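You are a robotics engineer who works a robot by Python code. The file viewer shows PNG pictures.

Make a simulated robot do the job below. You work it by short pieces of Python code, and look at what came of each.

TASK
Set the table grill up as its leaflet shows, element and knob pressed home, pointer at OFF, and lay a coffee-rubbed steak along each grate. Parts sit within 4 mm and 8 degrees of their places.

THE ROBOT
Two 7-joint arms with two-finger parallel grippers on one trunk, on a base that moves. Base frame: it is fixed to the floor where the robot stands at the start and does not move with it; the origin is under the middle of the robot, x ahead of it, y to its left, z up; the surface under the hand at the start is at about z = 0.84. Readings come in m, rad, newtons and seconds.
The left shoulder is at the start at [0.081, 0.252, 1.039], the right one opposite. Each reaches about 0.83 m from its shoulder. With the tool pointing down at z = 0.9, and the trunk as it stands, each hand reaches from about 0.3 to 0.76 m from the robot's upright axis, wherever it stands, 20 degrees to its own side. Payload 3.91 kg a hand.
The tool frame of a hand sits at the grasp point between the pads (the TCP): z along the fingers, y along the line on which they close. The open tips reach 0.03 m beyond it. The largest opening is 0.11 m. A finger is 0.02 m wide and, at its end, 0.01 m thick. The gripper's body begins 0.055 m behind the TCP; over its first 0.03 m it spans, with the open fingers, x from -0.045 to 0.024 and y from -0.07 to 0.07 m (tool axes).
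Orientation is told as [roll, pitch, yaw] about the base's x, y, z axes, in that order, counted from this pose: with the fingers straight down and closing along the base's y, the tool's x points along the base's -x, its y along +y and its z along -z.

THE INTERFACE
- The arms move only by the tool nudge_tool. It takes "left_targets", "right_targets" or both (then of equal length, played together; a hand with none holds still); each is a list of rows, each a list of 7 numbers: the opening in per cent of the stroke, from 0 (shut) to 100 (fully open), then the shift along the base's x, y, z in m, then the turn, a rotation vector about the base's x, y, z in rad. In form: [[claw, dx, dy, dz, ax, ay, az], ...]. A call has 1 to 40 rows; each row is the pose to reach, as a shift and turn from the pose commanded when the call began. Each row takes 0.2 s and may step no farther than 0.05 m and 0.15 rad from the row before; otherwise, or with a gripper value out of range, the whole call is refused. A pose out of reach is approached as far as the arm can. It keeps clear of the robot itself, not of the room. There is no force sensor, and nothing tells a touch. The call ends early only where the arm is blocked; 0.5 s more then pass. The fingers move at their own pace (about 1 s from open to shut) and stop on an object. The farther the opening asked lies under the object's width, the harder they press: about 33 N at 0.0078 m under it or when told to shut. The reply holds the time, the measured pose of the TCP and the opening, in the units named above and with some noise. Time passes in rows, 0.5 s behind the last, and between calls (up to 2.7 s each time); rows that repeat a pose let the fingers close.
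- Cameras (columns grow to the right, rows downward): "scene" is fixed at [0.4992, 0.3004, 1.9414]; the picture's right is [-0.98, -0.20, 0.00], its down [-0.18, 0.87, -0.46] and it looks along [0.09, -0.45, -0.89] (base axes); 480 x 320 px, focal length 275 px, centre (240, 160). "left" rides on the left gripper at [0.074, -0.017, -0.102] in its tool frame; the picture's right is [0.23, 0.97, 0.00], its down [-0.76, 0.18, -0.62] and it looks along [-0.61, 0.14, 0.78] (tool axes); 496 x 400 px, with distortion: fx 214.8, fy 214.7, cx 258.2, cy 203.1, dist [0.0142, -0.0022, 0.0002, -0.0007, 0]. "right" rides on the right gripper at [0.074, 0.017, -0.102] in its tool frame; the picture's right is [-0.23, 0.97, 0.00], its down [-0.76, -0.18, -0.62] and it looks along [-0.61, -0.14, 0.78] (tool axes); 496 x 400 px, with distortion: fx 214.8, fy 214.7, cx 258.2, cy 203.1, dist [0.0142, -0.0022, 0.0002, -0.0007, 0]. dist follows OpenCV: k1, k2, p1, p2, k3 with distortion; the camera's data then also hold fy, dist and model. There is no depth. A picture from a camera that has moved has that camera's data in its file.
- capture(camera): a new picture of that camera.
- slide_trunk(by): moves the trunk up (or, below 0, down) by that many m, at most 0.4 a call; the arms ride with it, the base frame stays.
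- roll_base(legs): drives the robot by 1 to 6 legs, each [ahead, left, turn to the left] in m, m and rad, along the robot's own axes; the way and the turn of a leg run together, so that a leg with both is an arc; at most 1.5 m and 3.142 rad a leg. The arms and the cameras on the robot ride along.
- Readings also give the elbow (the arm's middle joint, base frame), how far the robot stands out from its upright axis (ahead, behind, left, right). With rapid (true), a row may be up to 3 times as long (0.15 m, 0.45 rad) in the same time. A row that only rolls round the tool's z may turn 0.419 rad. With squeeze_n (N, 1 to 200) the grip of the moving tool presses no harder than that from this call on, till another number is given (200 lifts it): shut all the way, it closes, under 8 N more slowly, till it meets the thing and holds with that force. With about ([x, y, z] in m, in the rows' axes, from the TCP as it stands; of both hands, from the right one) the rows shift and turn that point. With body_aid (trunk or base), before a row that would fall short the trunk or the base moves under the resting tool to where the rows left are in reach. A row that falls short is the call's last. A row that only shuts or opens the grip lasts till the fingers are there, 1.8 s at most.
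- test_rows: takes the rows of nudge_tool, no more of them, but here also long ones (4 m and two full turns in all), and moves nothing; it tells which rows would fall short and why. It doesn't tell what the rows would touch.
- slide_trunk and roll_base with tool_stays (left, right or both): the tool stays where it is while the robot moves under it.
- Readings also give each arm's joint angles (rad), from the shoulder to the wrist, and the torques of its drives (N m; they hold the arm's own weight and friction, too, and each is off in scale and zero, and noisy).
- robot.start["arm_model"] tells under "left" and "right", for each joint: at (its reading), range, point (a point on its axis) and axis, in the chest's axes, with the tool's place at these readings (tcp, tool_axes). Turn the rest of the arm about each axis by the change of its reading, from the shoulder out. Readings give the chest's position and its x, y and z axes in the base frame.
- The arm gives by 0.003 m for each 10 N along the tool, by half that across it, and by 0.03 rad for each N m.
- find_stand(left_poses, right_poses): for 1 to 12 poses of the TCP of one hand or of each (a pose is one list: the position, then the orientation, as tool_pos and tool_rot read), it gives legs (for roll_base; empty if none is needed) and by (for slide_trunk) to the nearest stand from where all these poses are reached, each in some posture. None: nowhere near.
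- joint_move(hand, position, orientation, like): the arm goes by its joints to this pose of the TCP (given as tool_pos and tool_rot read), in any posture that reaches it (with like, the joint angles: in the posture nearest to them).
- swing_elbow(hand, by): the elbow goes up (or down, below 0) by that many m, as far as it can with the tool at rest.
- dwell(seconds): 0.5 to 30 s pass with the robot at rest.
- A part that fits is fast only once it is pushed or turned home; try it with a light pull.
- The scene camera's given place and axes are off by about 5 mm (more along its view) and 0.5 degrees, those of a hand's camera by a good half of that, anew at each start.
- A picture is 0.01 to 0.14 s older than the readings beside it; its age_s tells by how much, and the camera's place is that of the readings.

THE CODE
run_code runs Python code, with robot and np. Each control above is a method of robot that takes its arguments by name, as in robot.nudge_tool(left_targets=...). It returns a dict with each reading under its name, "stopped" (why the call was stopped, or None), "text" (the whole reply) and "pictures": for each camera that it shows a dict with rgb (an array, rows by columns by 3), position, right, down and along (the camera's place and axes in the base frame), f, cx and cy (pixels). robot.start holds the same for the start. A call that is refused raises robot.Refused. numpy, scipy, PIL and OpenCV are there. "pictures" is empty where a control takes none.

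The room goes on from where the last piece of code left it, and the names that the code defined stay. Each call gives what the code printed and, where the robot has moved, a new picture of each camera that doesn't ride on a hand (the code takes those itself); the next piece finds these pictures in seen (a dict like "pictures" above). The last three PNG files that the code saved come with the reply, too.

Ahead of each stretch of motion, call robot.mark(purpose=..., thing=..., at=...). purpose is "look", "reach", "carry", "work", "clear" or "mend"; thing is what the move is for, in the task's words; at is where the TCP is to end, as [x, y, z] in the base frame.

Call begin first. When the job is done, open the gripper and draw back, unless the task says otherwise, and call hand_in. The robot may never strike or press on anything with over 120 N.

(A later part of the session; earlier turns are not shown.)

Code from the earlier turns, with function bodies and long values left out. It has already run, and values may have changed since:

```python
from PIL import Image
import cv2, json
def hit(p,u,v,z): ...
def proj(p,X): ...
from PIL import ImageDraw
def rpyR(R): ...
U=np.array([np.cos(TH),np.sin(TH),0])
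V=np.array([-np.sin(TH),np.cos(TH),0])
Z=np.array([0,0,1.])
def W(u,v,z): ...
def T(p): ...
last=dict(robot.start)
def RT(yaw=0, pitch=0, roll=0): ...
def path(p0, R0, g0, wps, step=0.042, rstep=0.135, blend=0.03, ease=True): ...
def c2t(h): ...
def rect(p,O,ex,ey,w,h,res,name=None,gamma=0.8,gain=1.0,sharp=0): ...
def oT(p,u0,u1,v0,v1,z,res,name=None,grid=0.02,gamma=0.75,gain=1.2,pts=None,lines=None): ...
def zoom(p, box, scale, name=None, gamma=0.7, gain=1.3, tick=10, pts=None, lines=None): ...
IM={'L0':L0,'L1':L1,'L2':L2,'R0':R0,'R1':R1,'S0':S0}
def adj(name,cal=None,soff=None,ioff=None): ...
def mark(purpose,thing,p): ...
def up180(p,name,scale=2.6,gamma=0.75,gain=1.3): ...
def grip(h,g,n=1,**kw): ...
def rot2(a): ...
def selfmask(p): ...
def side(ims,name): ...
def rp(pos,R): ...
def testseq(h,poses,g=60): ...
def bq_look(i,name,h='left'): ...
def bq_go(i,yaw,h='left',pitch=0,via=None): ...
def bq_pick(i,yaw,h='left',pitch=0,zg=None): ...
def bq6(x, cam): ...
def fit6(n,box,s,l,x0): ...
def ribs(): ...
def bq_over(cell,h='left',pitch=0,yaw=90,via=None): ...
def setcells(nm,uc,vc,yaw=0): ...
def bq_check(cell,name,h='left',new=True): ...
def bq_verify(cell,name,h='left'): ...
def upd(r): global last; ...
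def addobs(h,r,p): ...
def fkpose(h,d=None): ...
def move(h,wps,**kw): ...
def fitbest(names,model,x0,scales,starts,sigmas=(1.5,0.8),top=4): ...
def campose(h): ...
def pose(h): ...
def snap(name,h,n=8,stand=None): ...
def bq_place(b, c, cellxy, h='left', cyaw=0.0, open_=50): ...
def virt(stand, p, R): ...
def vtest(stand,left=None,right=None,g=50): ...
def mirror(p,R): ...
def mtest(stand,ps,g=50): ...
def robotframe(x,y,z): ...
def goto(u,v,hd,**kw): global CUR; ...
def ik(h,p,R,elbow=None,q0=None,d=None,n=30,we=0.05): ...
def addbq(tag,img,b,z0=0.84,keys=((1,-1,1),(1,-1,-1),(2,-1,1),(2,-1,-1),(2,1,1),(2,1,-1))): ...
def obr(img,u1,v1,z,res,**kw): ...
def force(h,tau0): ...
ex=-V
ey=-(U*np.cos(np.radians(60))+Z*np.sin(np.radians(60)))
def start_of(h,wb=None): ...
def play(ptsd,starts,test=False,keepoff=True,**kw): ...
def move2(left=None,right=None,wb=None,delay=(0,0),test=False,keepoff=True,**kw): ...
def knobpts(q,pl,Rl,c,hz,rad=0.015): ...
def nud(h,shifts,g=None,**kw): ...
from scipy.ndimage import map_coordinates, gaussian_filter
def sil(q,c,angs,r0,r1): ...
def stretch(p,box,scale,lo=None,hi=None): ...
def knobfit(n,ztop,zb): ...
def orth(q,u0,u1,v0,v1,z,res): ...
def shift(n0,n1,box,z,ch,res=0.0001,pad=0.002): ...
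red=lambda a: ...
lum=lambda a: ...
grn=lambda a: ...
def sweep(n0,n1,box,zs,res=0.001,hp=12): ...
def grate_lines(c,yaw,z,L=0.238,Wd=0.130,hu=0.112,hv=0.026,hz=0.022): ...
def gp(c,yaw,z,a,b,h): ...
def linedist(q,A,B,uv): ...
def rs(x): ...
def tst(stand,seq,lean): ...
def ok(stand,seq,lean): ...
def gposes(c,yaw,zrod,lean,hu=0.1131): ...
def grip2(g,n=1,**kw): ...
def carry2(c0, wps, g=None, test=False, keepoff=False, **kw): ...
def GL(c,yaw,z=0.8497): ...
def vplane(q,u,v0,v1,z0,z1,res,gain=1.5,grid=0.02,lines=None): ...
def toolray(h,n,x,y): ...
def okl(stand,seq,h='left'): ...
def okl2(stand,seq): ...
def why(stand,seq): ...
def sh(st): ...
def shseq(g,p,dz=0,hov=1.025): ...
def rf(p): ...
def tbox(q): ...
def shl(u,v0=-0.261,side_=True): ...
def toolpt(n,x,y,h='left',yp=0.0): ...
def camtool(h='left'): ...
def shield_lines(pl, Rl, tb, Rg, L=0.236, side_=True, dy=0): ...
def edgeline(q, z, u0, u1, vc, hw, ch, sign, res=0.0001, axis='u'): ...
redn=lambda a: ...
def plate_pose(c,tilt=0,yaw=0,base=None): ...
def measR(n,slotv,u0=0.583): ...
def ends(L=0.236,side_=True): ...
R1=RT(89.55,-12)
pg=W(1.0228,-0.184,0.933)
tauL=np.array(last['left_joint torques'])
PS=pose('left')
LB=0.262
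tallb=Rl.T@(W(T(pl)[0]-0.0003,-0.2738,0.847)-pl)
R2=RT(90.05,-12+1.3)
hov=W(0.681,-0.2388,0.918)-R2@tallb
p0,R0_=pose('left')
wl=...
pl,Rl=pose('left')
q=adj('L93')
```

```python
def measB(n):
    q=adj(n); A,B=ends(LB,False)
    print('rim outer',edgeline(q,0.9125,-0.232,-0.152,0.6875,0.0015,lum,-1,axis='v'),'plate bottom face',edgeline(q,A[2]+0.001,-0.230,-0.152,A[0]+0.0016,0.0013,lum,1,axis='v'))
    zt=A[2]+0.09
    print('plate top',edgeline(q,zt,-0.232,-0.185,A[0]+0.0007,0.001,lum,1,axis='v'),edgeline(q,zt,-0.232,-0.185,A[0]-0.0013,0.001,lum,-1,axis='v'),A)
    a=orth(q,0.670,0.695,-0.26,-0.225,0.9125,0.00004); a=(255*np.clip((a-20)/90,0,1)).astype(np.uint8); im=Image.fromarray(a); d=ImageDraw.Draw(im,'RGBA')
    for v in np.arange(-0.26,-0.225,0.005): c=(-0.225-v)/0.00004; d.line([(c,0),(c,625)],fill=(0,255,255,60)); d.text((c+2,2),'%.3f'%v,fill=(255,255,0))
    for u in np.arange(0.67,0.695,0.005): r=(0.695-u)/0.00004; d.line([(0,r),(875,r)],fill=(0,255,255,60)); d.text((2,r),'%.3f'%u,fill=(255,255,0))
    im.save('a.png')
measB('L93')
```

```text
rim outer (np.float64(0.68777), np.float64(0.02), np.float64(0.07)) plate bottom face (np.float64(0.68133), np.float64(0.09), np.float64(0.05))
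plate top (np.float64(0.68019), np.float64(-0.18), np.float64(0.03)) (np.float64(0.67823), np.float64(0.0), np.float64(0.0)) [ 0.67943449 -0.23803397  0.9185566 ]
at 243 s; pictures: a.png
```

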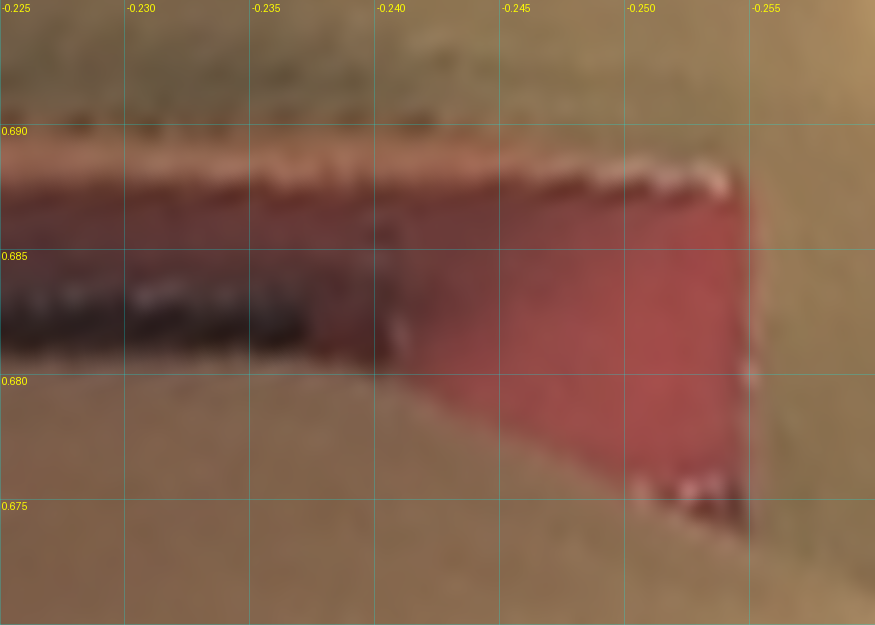

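```python
tauL=np.array(last['left_joint torques']); z0=pose('left')[0][2]
nud('left',[(0.0008,-0.0016,-0.001),(0.0008,-0.0016,-0.004),(0.0008,-0.0016,-0.007),(0.0008,-0.0016,-0.0105)])
F=force('left',tauL); print(F,ends(LB,False)); dz=pose('left')[0][2]-z0; print(dz)
snap('L94','left'); n='L94'
if dz<-0.0090:
    pl,Rl=pose('left'); A,B=ends(LB,False); mid=(A+B)/2; tl=np.degrees(np.arctan2(B[2]-A[2],LB)); BS=(pl,Rl,tuple(mid))
    pa,Ra=plate_pose(mid-[0,0,0.004],-tl*0.3,0,BS); pb,Rb=plate_pose((mid[0],mid[1],0.894),-tl,0,BS)
    move2(left=[(pa,Ra,0,0.003),(pb,Rb,0,0.005)],wb=1.0,keepoff=False)
    print(force('left',tauL)); print(ends(LB,False)); snap('L95','left'); n='L95'
oT(adj(n),0.655,0.705,-0.27,-0.10,0.9125,0.00012,'a.png',grid=0.005,gain=1.7)
side([zoom(IM[k],(235,0,330,190),4.5,None,gain=1.4,tick=10).rotate(180) for k in ('L93','L94',n)],'b.png')
```

```text
left t 244.1 T [ 0.6816 -0.1531  0.9957] cmd [ 0.6811 -0.1528  0.9963] w 0.0019 stopped None
(array([-0.6, -0.1,  0.6]), array([ 0.09, -0.16,  0.07])) (array([ 0.68149504, -0.24078311,  0.90747898]), array([0.68081058, 0.02117266, 0.91221146]))
-0.011077888682332504
left 5 rows t 245.4 T [ 0.6821 -0.1511  0.9817] err mm [0.5 0.4 1.1] off [1.  0.1 0.4] roterr [ 0.25 -0.05 -0.04] w 0.0019 elbowT [0.555 0.153 1.074] 
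   q [1.944, 1.513, -1.009, 2.344, -1.236, 1.655, -0.344] tau [6.7, 2.65, 6.75, -1.6, -0.02, -0.2, 0.01]
(array([-2.3,  0.8, -0.8]), array([-0.11, -0.48,  0.08]))
(array([ 0.68204395, -0.23999799,  0.89470852]), array([0.68154464, 0.02199848, 0.89584554]))
at 245 s; pictures: scene, a.png, b.png
```

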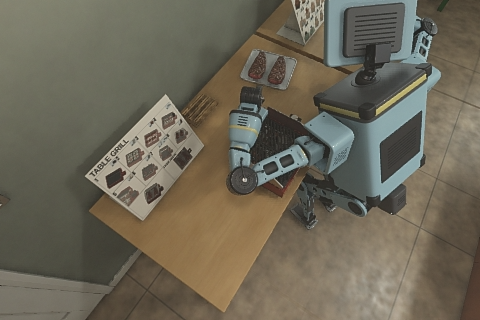

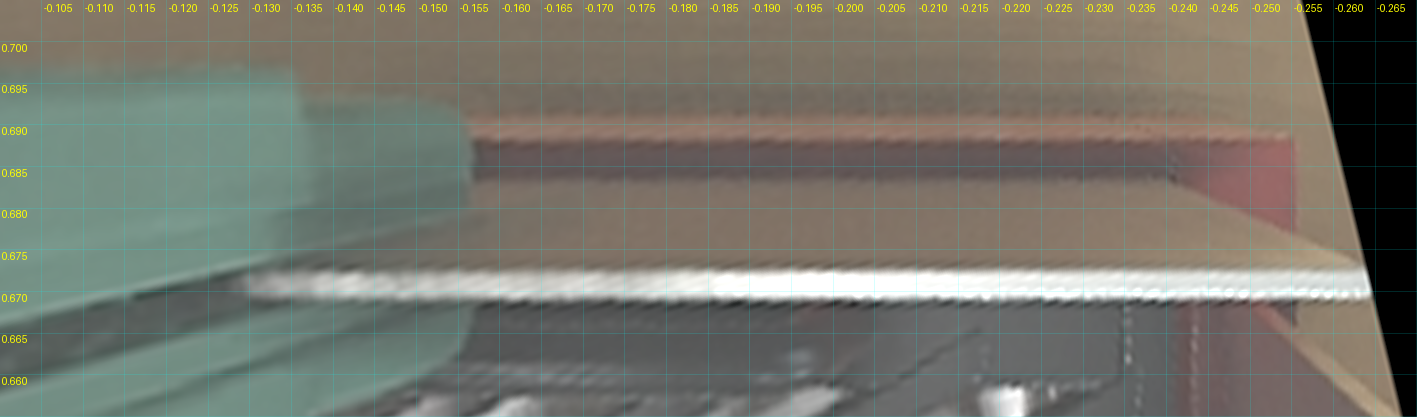

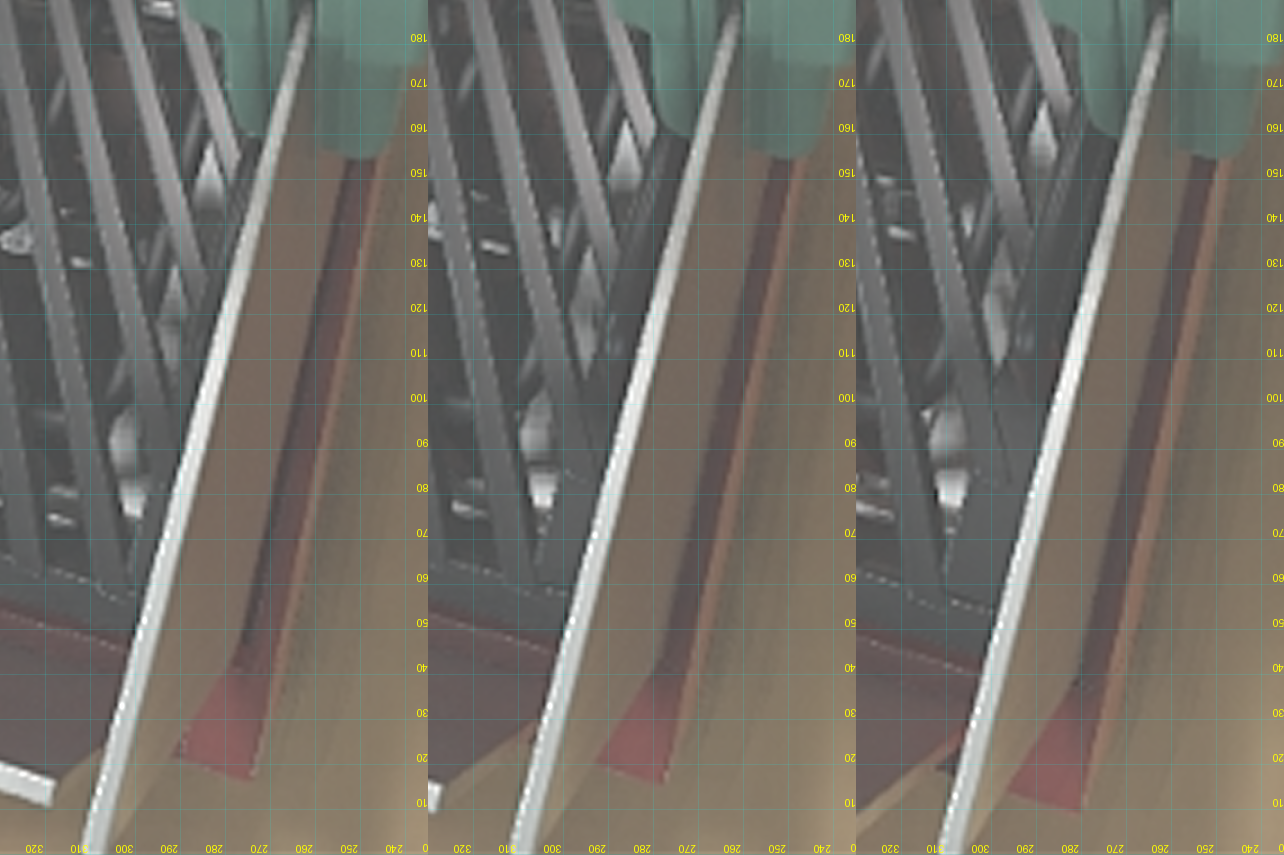

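```python
O=W(0.848+0.307*np.cos(np.radians(60)),0.427,1.106)
ims=[rect(adj(n),O+ey*0.215+ex*0.25,ex,ey,0.115,0.092,0.000165,None,gain=1.7,gamma=0.7) for n in ('L3','L2')]
side(ims,'a.png')
ok_=[]
for n in IM:
    if n in('tmp',): continue
    q=adj(n); cnt=0
    for X in [W(0.78,-0.49,0.86),W(0.83,-0.67,0.86),W(0.89,-0.47,0.86),W(0.94,-0.65,0.86),W(0.75,-0.55,0.86),W(0.85,-0.56,0.86)]:
        if (X-q['position'])@q['along']<0.02: continue
        x,y=proj(q,X)
        if 0<x<496 and 0<y<(220 if 60<x<430 else 300): cnt+=1
    if cnt>=2: ok_.append((n,cnt))
print(ok_)
side([oT(adj(n),0.69,1.0,-0.72,-0.42,0.86,0.00045,None,grid=0.02,gain=1.4) for n in ('R2','S0')],'b.png')
side([oT(adj(n),0.69,1.0,-0.72,-0.42,0.86,0.00065,None,grid=0.02,gain=1.4) for n in ('R3','R8','L74')],'c.png')
```

```text
[('L1', 3), ('R0', 3), ('S0', 6), ('L11', 2), ('R2', 5), ('R3', 6), ('R6', 2), ('R7', 2), ('R9', 2), ('R10', 3), ('R17', 3)]
at 245 s; pictures: a.png, b.png, c.png
```

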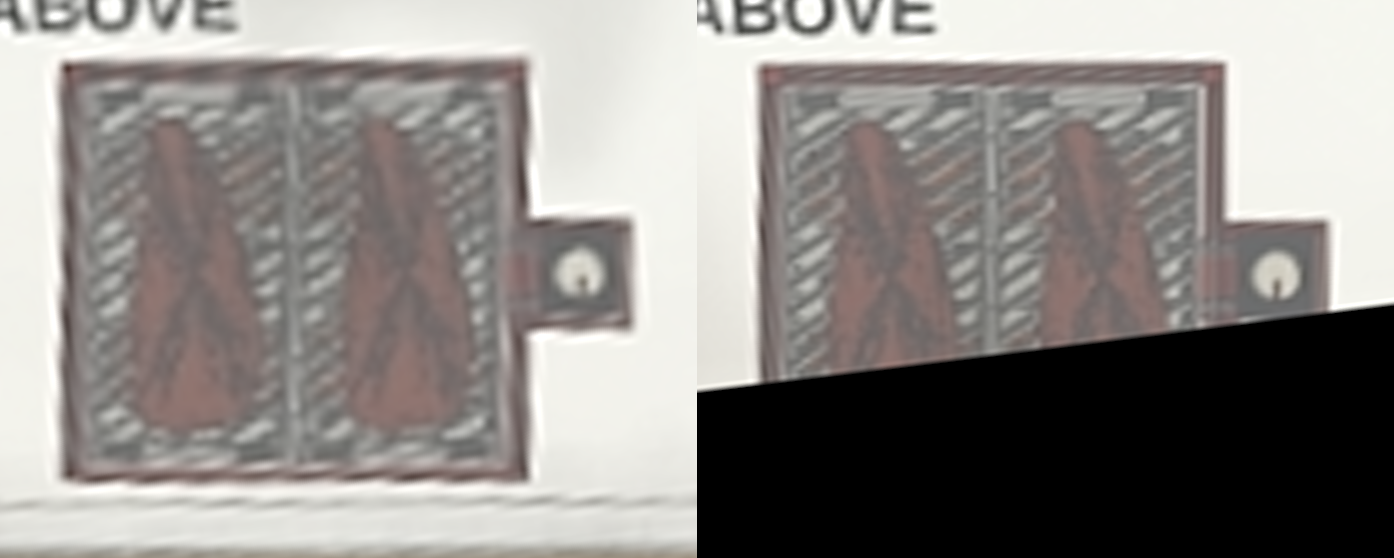

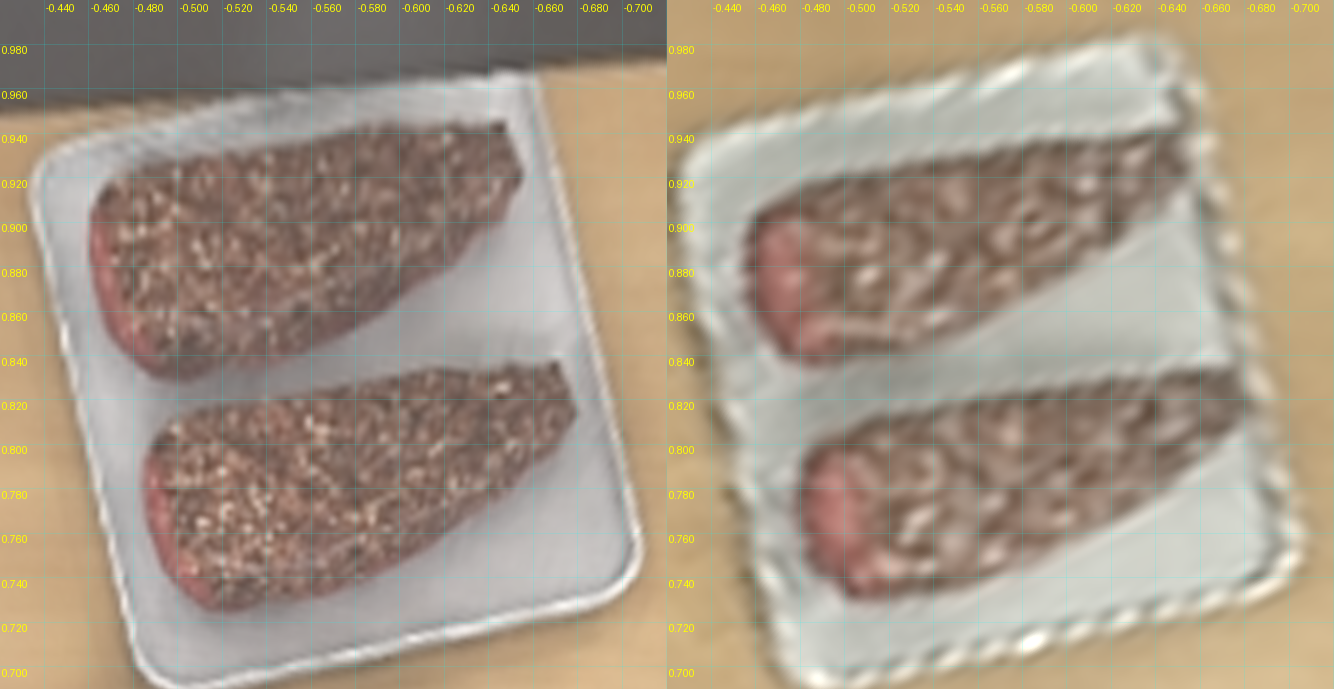

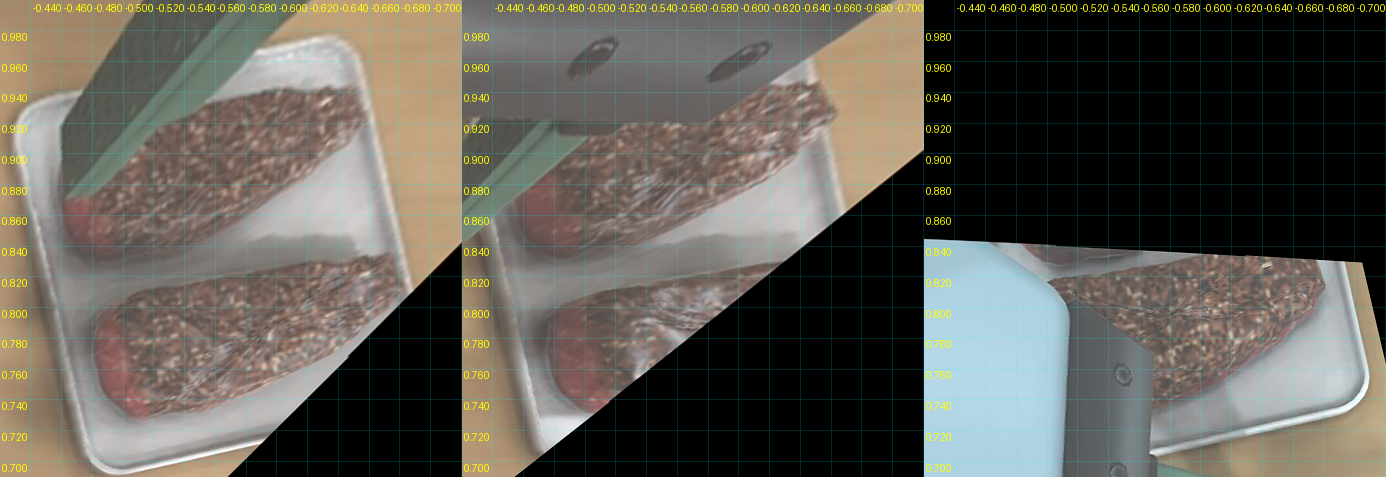

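```python
def stk(p):
    Rg=RT(-77,p); Rp=RT(0,p)
    return [[(W(0.79,-0.56,0.98),Rg),(W(0.785,-0.565,0.875),Rg),(W(0.77,-0.53,1.03),Rg),(W(0.56,-0.25,1.05),Rp),(W(0.54,-0.045,1.04),Rp),(W(0.54,-0.045,0.945),Rp)],
            [(W(0.89,-0.54,0.98),Rg),(W(0.89,-0.545,0.875),Rg),(W(0.86,-0.51,1.03),Rg),(W(0.56,-0.3,1.05),Rp),(W(0.54,-0.178,1.04),Rp),(W(0.54,-0.178,0.945),Rp)]]
for st in [(0.21,-0.20,10),(0.20,-0.20,10),(0.21,-0.22,12),(0.21,-0.17,8)]:
    for p in (0,-10,-18): print(st,p,[okl(st,s,'right') for s in stk(p)])
pl,Rl=pose('left')
wl=[(pl+Z*0.03,None,22,0.02),(pl+Z*0.058+U*0.012+V*0.01,RT(90,-15),30)]
move2(left=wl,test=True)
```

```text
(0.21, -0.2, 10) 0 ['.', '.']
(0.21, -0.2, 10) -10 ['.', '.']
(0.21, -0.2, 10) -18 ['.', '.']
(0.2, -0.2, 10) 0 ['.', '.']
(0.2, -0.2, 10) -10 ['.', '.']
(0.2, -0.2, 10) -18 ['.', '.']
(0.21, -0.22, 12) 0 ['.', '.']
(0.21, -0.22, 12) -10 ['.', '.']
(0.21, -0.22, 12) -18 ['.', '.']
(0.21, -0.17, 8) 0 ['.', '.']
(0.21, -0.17, 8) -10 ['.', '.']
(0.21, -0.17, 8) -18 ['.', '.']
4 rows: every row is in reach
at 245 s; pictures: scene
```

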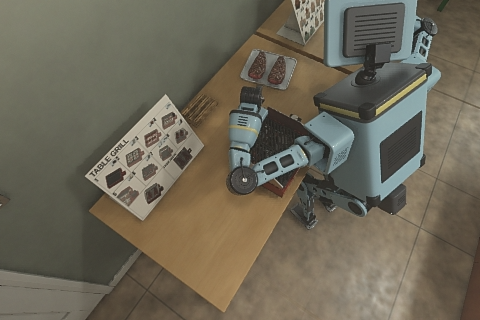

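```python
mark('clear','back shield',wl[-1][0])
grip('left',20)
move2(left=wl)
snap('L96','left')
up180(IM['L96'],'a.png')
mark('reach','first steak',W(0.785,-0.565,0.875))
goto(0.21,-0.20,10)
snap('L97','left'); snap('R29','right')
up180(IM['R29'],'b.png'); up180(IM['L97'],'c.png')
```

```text
left grip 20 w 0.0221 t 245.9 None
left 4 rows t 247.2 T [ 0.6948 -0.1408  1.0417] err mm [0.7 0.3 2. ] off [1.7 0.5 1.5] roterr [ 0.   -0.04 -0.39] w 0.033 elbowT [0.561 0.148 1.083] 
   q [2.025, 1.473, -0.901, 2.211, -1.11, 1.782, -0.377] tau [7.53, 1.16, 6.35, -2.34, 0.06, -0.12, 0.1]
leg [-0.0447  0.155   0.5223]
stand [ 0.2076 -0.2012  0.    ] 10.84 stopped None t 249.2 chest [0.1766, -0.2746, 1.0776]
left [0.4945 0.2127 1.0422] [ -0.2  14.9 119.9]
right [ 0.6228 -0.4299  0.9984] [ -0.2   7.8 -35. ]
at 249 s; pictures: scene, a.png, b.png, c.png
```

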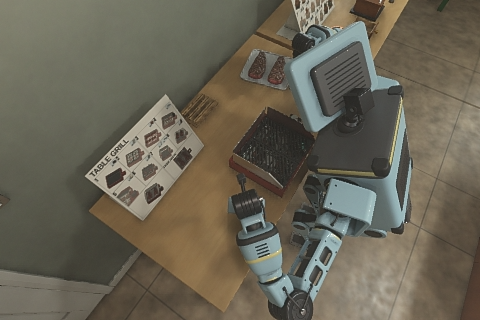

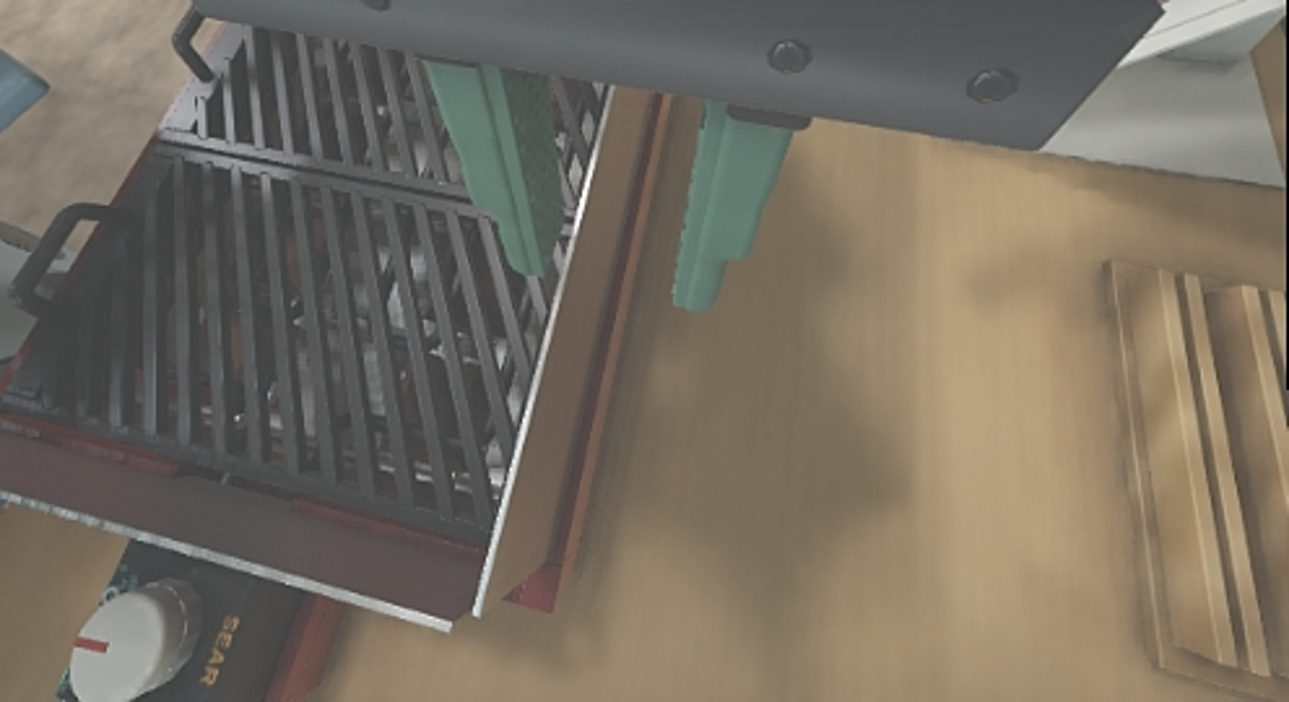

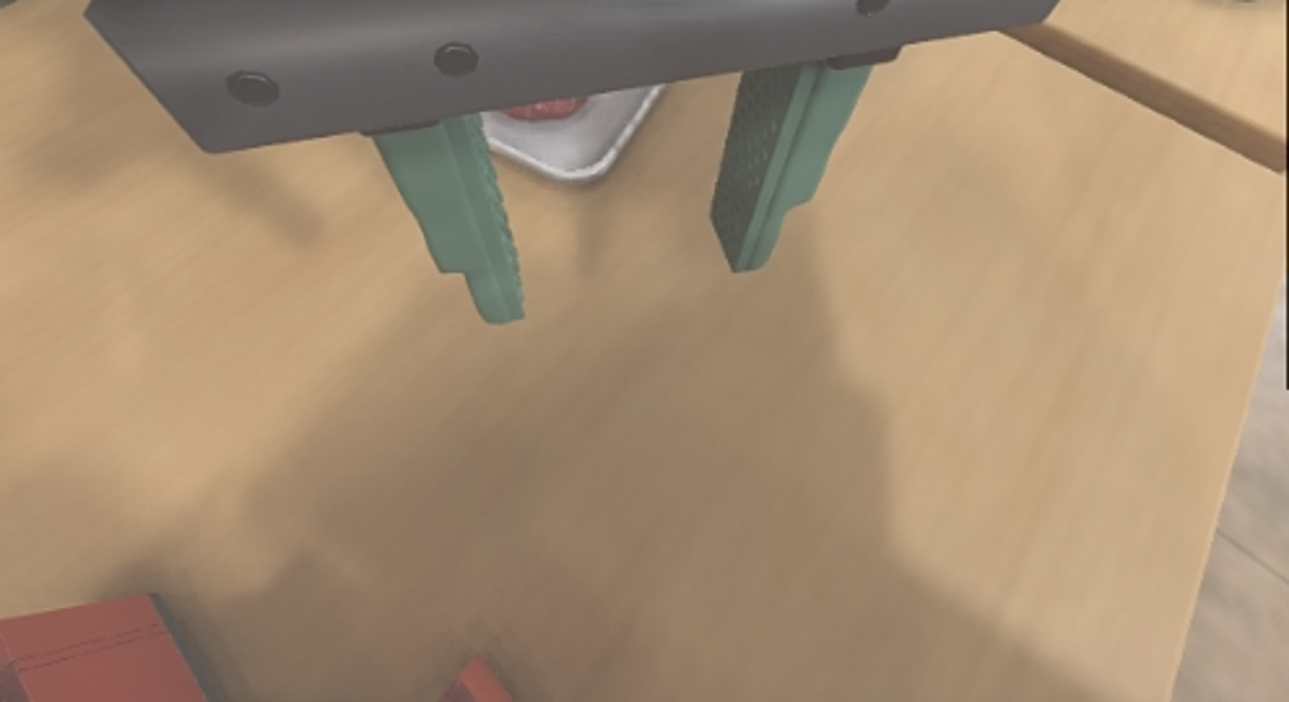

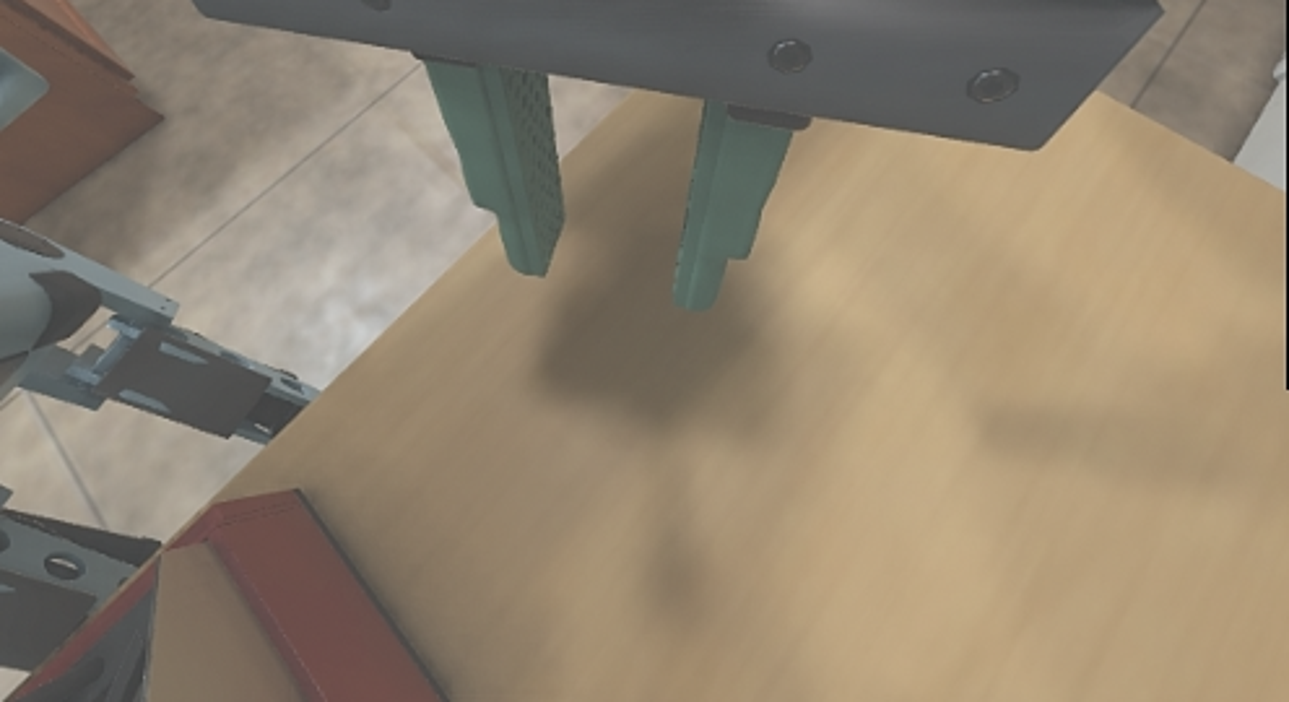

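```python
move2(right=[(W(0.787,-0.567,0.985),RT(-76,-7),96)])
snap('R30','right'); q=adj('R30'); print(T(q['position']))
oT(q,0.69,0.98,-0.72,-0.43,0.86,0.0003,'a.png',grid=0.02,gain=1.4)
up180(IM['R30'],'b.png')
```

```text
right 7 rows t 251.1 T [ 0.7868 -0.5661  0.9854] err mm [-0.2  0.9  0.4] off [-0.2  0.9  0.4] roterr [-0.18  0.17 -0.13] w 0.1055 elbowT [ 0.524 -0.703  1.07 ] 
   q [2.053, 1.194, -1.147, 1.538, -1.491, 1.894, -1.262] tau [13.94, 0.26, 7.1, 1.26, 0.11, -0.03, -0.02]
[ 0.79115663 -0.50210295  1.09676458]
at 251 s; pictures: scene, a.png, b.png
```

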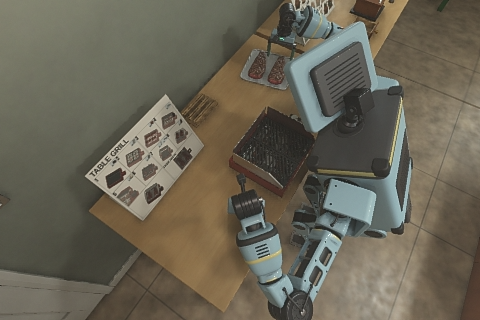

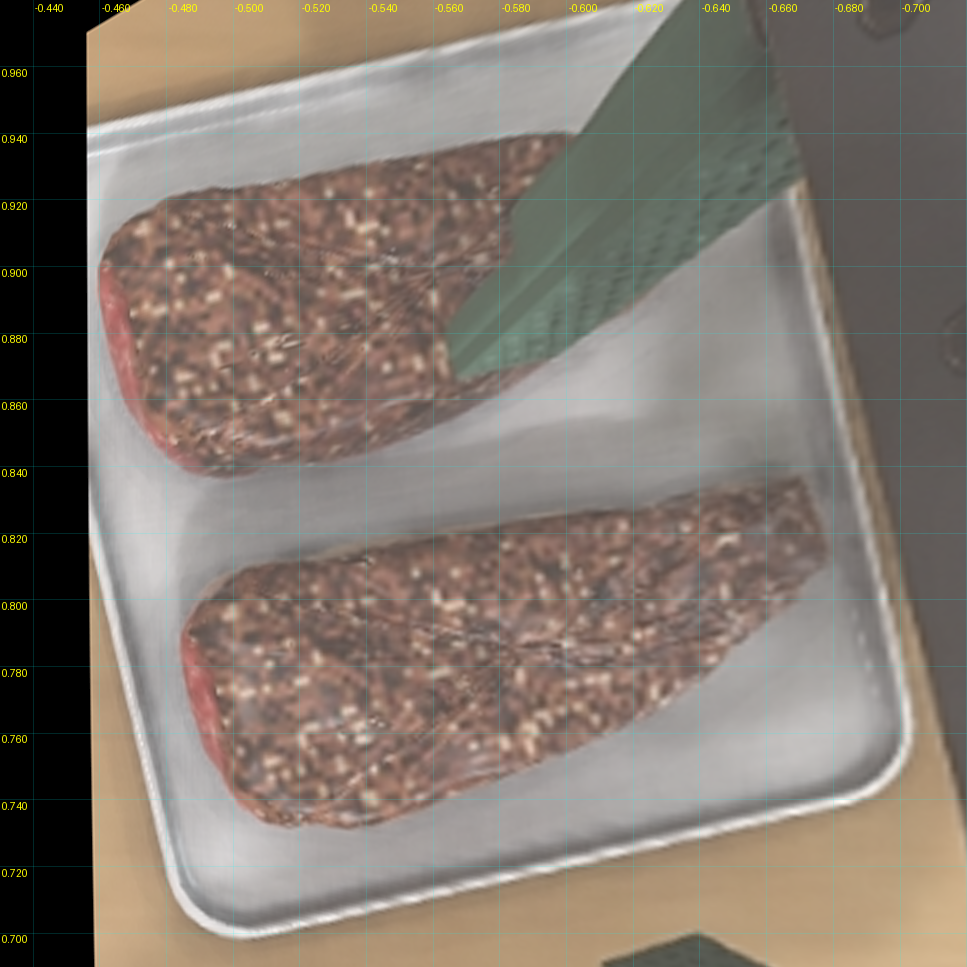

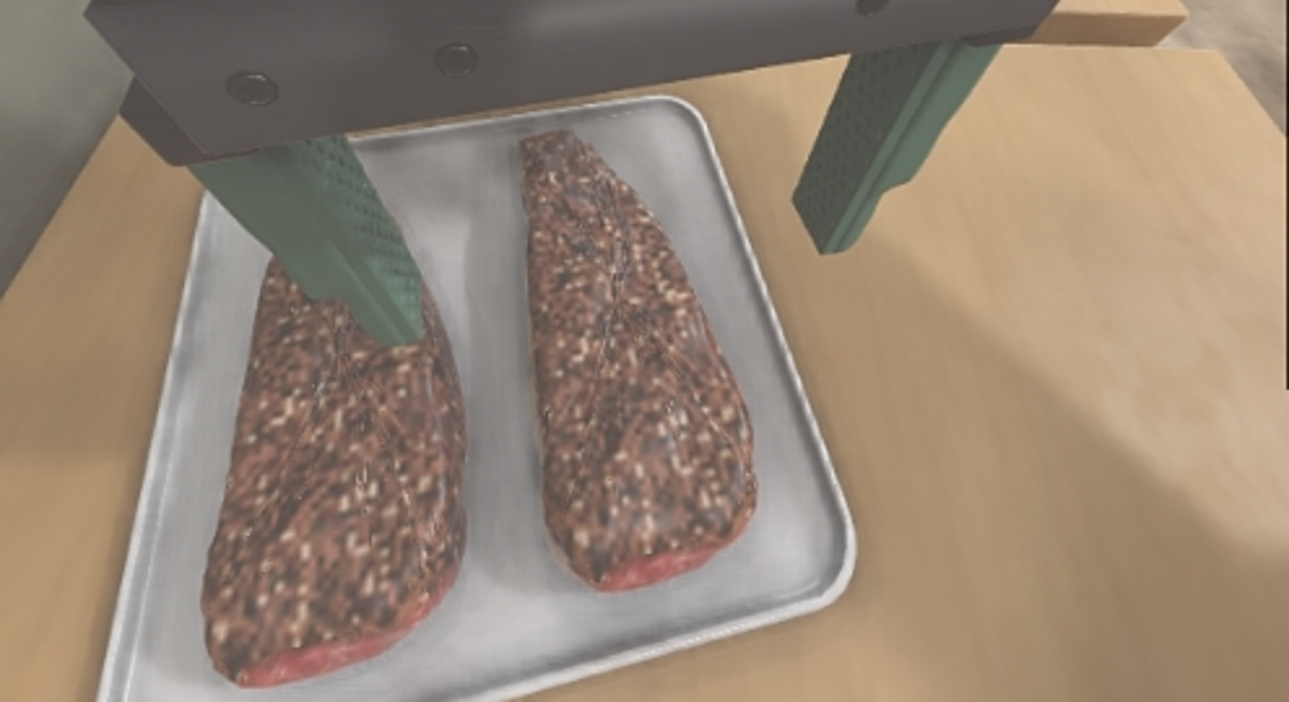

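```python
def outline(q,box,z,res=0.0004,seed=None,thr=0.085):
    a=orth(q,*box,z,res); a=cv2.GaussianBlur(a,(0,0),1.2)
    s=(a[...,0]-a[...,2])/(a.sum(2)/3+8)
    g=(a[...,0]-a[...,1])/(a.sum(2)/3+8)
    m=((g>thr)).astype(np.uint8); m=cv2.morphologyEx(m,cv2.MORPH_CLOSE,np.ones((9,9),np.uint8)); m=cv2.morphologyEx(m,cv2.MORPH_OPEN,np.ones((9,9),np.uint8))
    n,lab=cv2.connectedComponents(m); r,c=int((box[1]-seed[0])/res),int((box[3]-seed[1])/res)
    cs,_=cv2.findContours((lab==lab[r,c]).astype(np.uint8),cv2.RETR_EXTERNAL,cv2.CHAIN_APPROX_NONE); C=max(cs,key=len)[:,0]
    return np.c_[box[1]-C[:,1]*res,box[3]-C[:,0]*res]
C1=outline(q,(0.715,0.86,-0.70,-0.47),0.86,seed=(0.78,-0.57))
oT(q,0.70,0.86,-0.70,-0.47,0.86,0.0002,'a.png',grid=0.02,gain=1.4,lines=[C1[::3].tolist()])
zs=np.arange(0.85,0.895,0.001)
for n in ('R2','R3','L74'):
    print(n,[sweep('R30',n,b,zs,res=0.0006,hp=8) for b in [(0.755,0.795,-0.545,-0.51),(0.765,0.81,-0.60,-0.56),(0.795,0.825,-0.655,-0.62)]])
# the leaflet's steaks, in table coordinates
def leaf_top(n,x0,x1,y0,y1):
    im=np.asarray(rect(adj(n),O+ey*0.215+ex*0.25,ex,ey,0.115,0.092,0.000165,None,gain=1.0,gamma=1.0),np.float32)
    us=np.arange(0.70,0.41,-0.0004); vs=np.arange(0.05,-0.27,-0.0004)
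    X=x0+(0.0392-vs)/0.2944*(x1-x0); Y=y0+(0.6877-us)/0.2649*(y1-y0); XX,YY=np.meshgrid(X,Y)
    return cv2.remap(im,XX.astype(np.float32),YY.astype(np.float32),cv2.INTER_CUBIC)
LT=leaf_top('L3',62,528,60,482); LT2=leaf_top('L2',758-697,1226-697,63,63+421)
gm=lambda a:(a[...,0]-a[...,1])/(a.sum(2)/3+8)
side([Image.fromarray((255*np.clip(gm(a)/0.3,0,1)).astype(np.uint8)).convert('RGB') for a in (LT,LT2)],'b.png')
```

```text
R2 [(np.float64(0.876), np.float64(0.718)), (np.float64(0.873), np.float64(0.708)), (np.float64(0.87), np.float64(0.643))]
R3 [(np.float64(0.876), np.float64(0.291)), (np.float64(0.873), np.float64(0.217)), (np.float64(0.87), np.float64(0.23))]
code129:6: RuntimeWarning: invalid value encountered in log
  a=np.log(a+5); b=np.log(b+5)
L74 [(np.float64(0.877), np.float64(0.211)), (np.float64(0.888), np.float64(nan)), (np.float64(0.869), np.float64(nan))]
at 251 s; pictures: a.png, b.png
```

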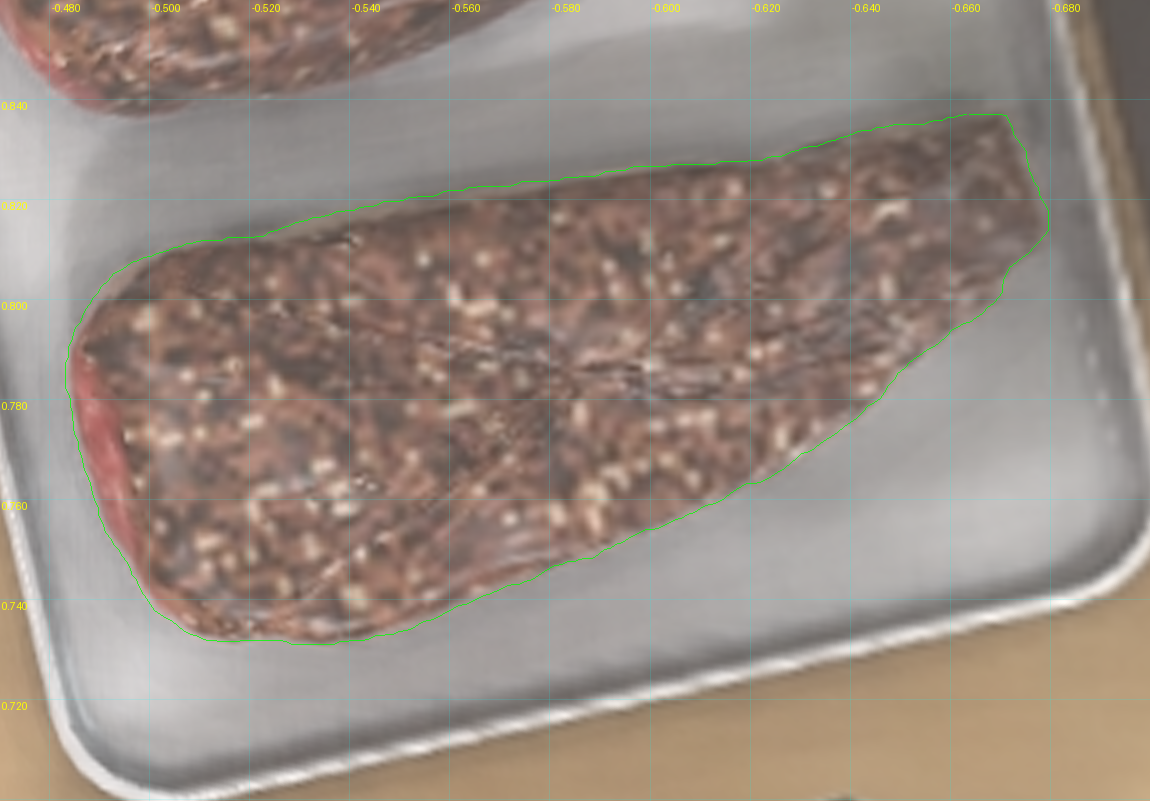

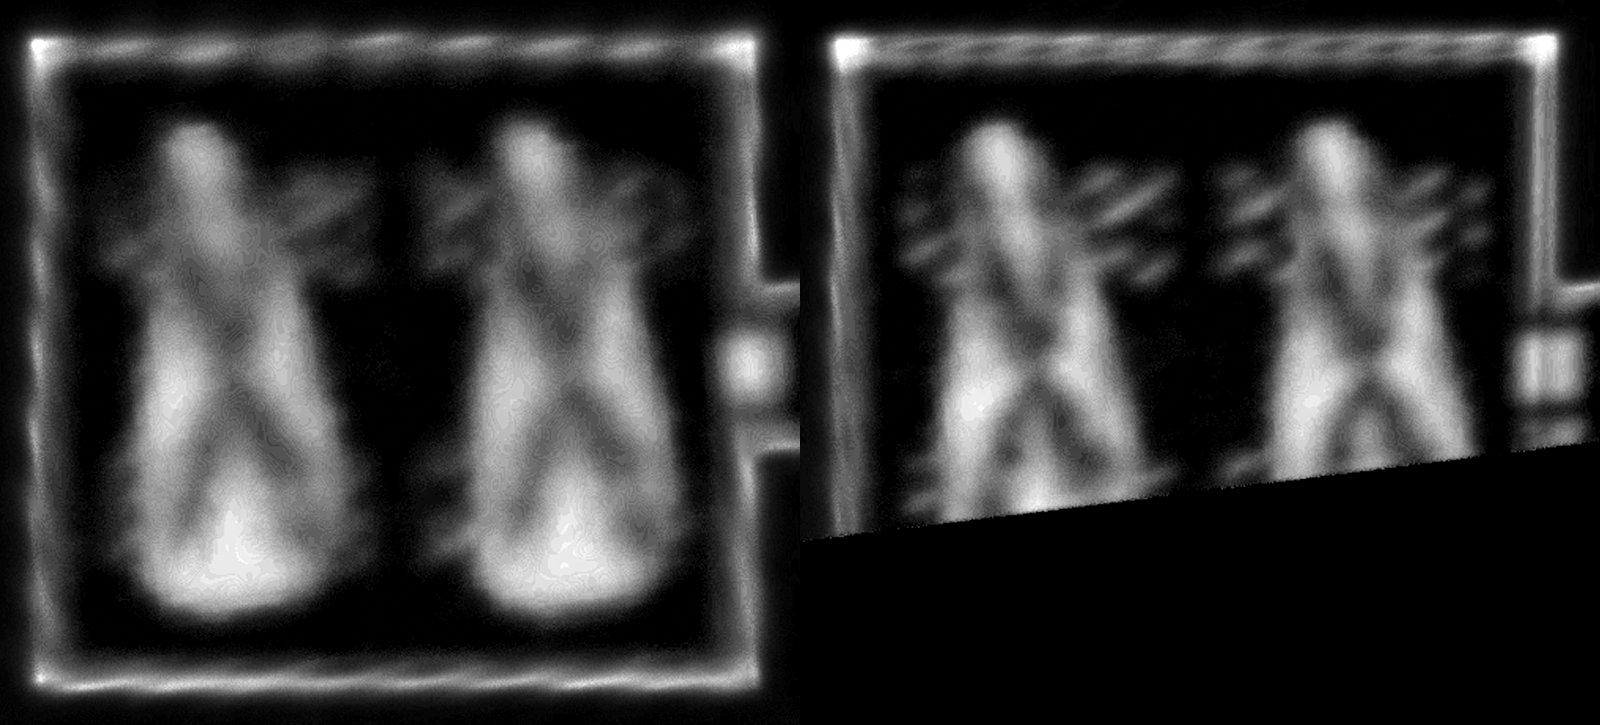

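```python
from scipy.optimize import minimize
from scipy.ndimage import gaussian_filter1d
def smooth_outline(C,n=160):
    C=gaussian_filter1d(C,4,axis=0,mode='wrap'); s=np.r_[0,np.cumsum(np.linalg.norm(np.diff(C,axis=0),axis=1))]; t=np.linspace(0,s[-1],n,endpoint=False)
    C=np.c_[np.interp(t,s,C[:,0]),np.interp(t,s,C[:,1])]; d=np.roll(C,-1,0)-np.roll(C,1,0); N=np.c_[d[:,1],-d[:,0]]; N/=np.linalg.norm(N,axis=1)[:,None]
    if np.mean(((C-C.mean(0))*N).sum(1))<0: N=-N
    return C,N
C1=outline(q,(0.715,0.86,-0.70,-0.47),0.865,seed=(0.78,-0.57)); C1,N1=smooth_outline(C1); C1=C1-N1*0.0008
def centroid(C):
    x,y=C.T; x1,y1=np.roll(x,-1),np.roll(y,-1); c=x*y1-x1*y; A=c.sum()/2; return np.array([((x+x1)*c).sum(),((y+y1)*c).sum()])/(6*A),abs(A)
g1c,Ar=centroid(C1); print('centroid',g1c,Ar)
R2d=lambda a:np.array([[np.cos(np.radians(a)),-np.sin(np.radians(a))],[np.sin(np.radians(a)),np.cos(np.radians(a))]])
def fit_leaf(LT_,v0,valid=None,ch=gm):
    G_=gaussian_filter(ch(LT_),1.5)
    def smp(P): return map_coordinates(G_,[(0.70-P[:,0])/0.0004,(0.05-P[:,1])/0.0004],order=1)
    def f(x):
        P=(C1-g1c)@R2d(x[2]).T+x[:2]/1000; N=N1@R2d(x[2]).T; w=np.ones(len(P)) if valid is None else (P[:,0]>valid)*1.0
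        return -np.sum(w*(smp(P-N*0.002)-smp(P+N*0.002)))/w.sum()
    best=min((minimize(f,[540,v0*1000,a],method='Nelder-Mead',options=dict(initial_simplex=np.array([[540,v0*1000,a],[543,v0*1000,a],[540,v0*1000+3,a],[540,v0*1000,a+2]]))) for a in (76,79,82)),key=lambda r:r.fun)
    return best.x,best.fun
fits=[]
for nm,L_,val in (('L3',LT,None),('L2',LT2,0.53)):
    for v0 in (-0.042,-0.1745):
        for cn,ch in (('chroma',gm),('dark',lambda a:-a[...,1]/200+gm(a))):
            x,fv=fit_leaf(L_,v0,val,ch); print(nm,v0,cn,np.round(x,1),round(fv,3)); fits.append(x)
im=Image.fromarray((255*np.clip(LT*1.7/255,0,1)**0.7).astype(np.uint8)); d=ImageDraw.Draw(im)
for x in fits[1],fits[3]:
    P=(C1-g1c)@R2d(x[2]).T+x[:2]/1000; d.line([((0.05-p[1])/0.0004,(0.70-p[0])/0.0004) for p in P],fill=(0,255,0)); print('bbox',P.min(0),P.max(0),(P.min(0)+P.max(0))/2)
im.save('a.png')
```

```text
centroid [ 0.78610448 -0.57160667] 0.012122552850227675
L3 -0.042 chroma [541.9 -41.8  78.8] -0.053
L3 -0.042 dark [541.6 -41.8  77.1] -0.086
L3 -0.1745 chroma [ 541.9 -175.8   77.6] -0.053
L3 -0.1745 dark [ 542.6 -176.2   77.5] -0.085
L2 -0.042 chroma [543.2 -42.1  78.4] -0.056
L2 -0.042 dark [543.8 -42.3  77.5] -0.103
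L2 -0.1745 chroma [ 543.6 -174.8   77.9] -0.057
L2 -0.1745 dark [ 544.4 -175.1   77.6] -0.104
bbox [ 0.45569786 -0.08581374] [ 0.64915533 -0.00422526] [ 0.5524266 -0.0450195]
bbox [ 0.45664224 -0.22048482] [ 0.65007011 -0.13903147] [ 0.55335618 -0.17975814]
at 251 s; pictures: a.png
```

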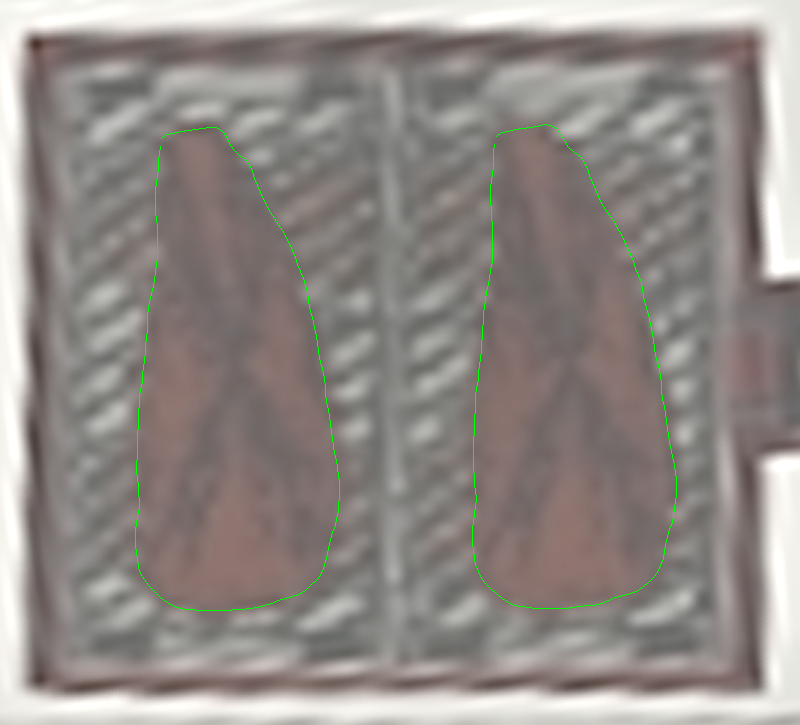

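```python
def chord(C,p,yaw):
    P=(C-p)@R2d(-yaw).T; out=[]
    for s in (1,-1):
        m=(np.abs(P[:,0])<0.011)&(P[:,1]*s>0); k=np.polyfit(P[m,0],P[m,1],1); out.append((k[1],np.degrees(np.arctan(k[0]))))
    return out
def plan_grasp(C,gc,yaw):
    p=gc-0.005*np.array([np.cos(np.radians(yaw)),np.sin(np.radians(yaw))])
    for i in range(2):
        (a,sa),(b,sb)=chord(C,p,yaw); p=p+R2d(yaw)@[0,(a+b)/2]; print('width',round(a-b,4),'sides',round(sa,1),round(sb,1)); yaw+=(sa+sb)/2
    return p,yaw
pgp,yg=plan_grasp(C1,g1c,-75); print(pgp,yg)
Rg=RT(yg,-7); pg=W(pgp[0],pgp[1],0.858)-Rg@np.array([0,0,0.0205]); print(T(pg))
mark('reach','first steak',pg)
move2(right=[(pg+Z*0.05,Rg,84),(pg,Rg,83,0.025)],wb=0.6)
snap('R31','right'); tauR=np.array(last['right_joint torques'])
grip('right',0,squeeze_n=15); print(force('right',tauR)); PK=pose('right')
snap('R32','right')
side([oT(adj(n),0.70,0.87,-0.69,-0.47,0.865,0.00032,None,grid=0.02,gain=1.4,lines=[C1.tolist()]) for n in ('R31','R32')],'a.png')
up180(IM['R32'],'b.png')
```

```text
width 0.0754 sides -5.7 5.9
width 0.0754 sides -5.8 5.8
[ 0.78352024 -0.56712273] -74.91227551081435
[ 0.78417055 -0.56953493  0.8783472 ]
right 5 rows t 252.6 T [ 0.782  -0.5692  0.8779] err mm [-2.1  0.3 -0.4] off [-2.3  1.  -0.1] roterr [-0.13 -0.03  0.15] w 0.0919 elbowT [ 0.507 -0.715  1.046] 
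   q [1.885, 1.262, -1.271, 1.607, -1.525, 1.614, -1.318] tau [12.8, 2.45, 7.93, 0.54, 0.07, 0.03, -0.03]
right grip 0 w 0.0827 t 254.0 None
(array([-2. ,  0. , -0.6]), array([ 0.11, -0.26, -0.06]))
at 254 s; pictures: scene, a.png, b.png
```

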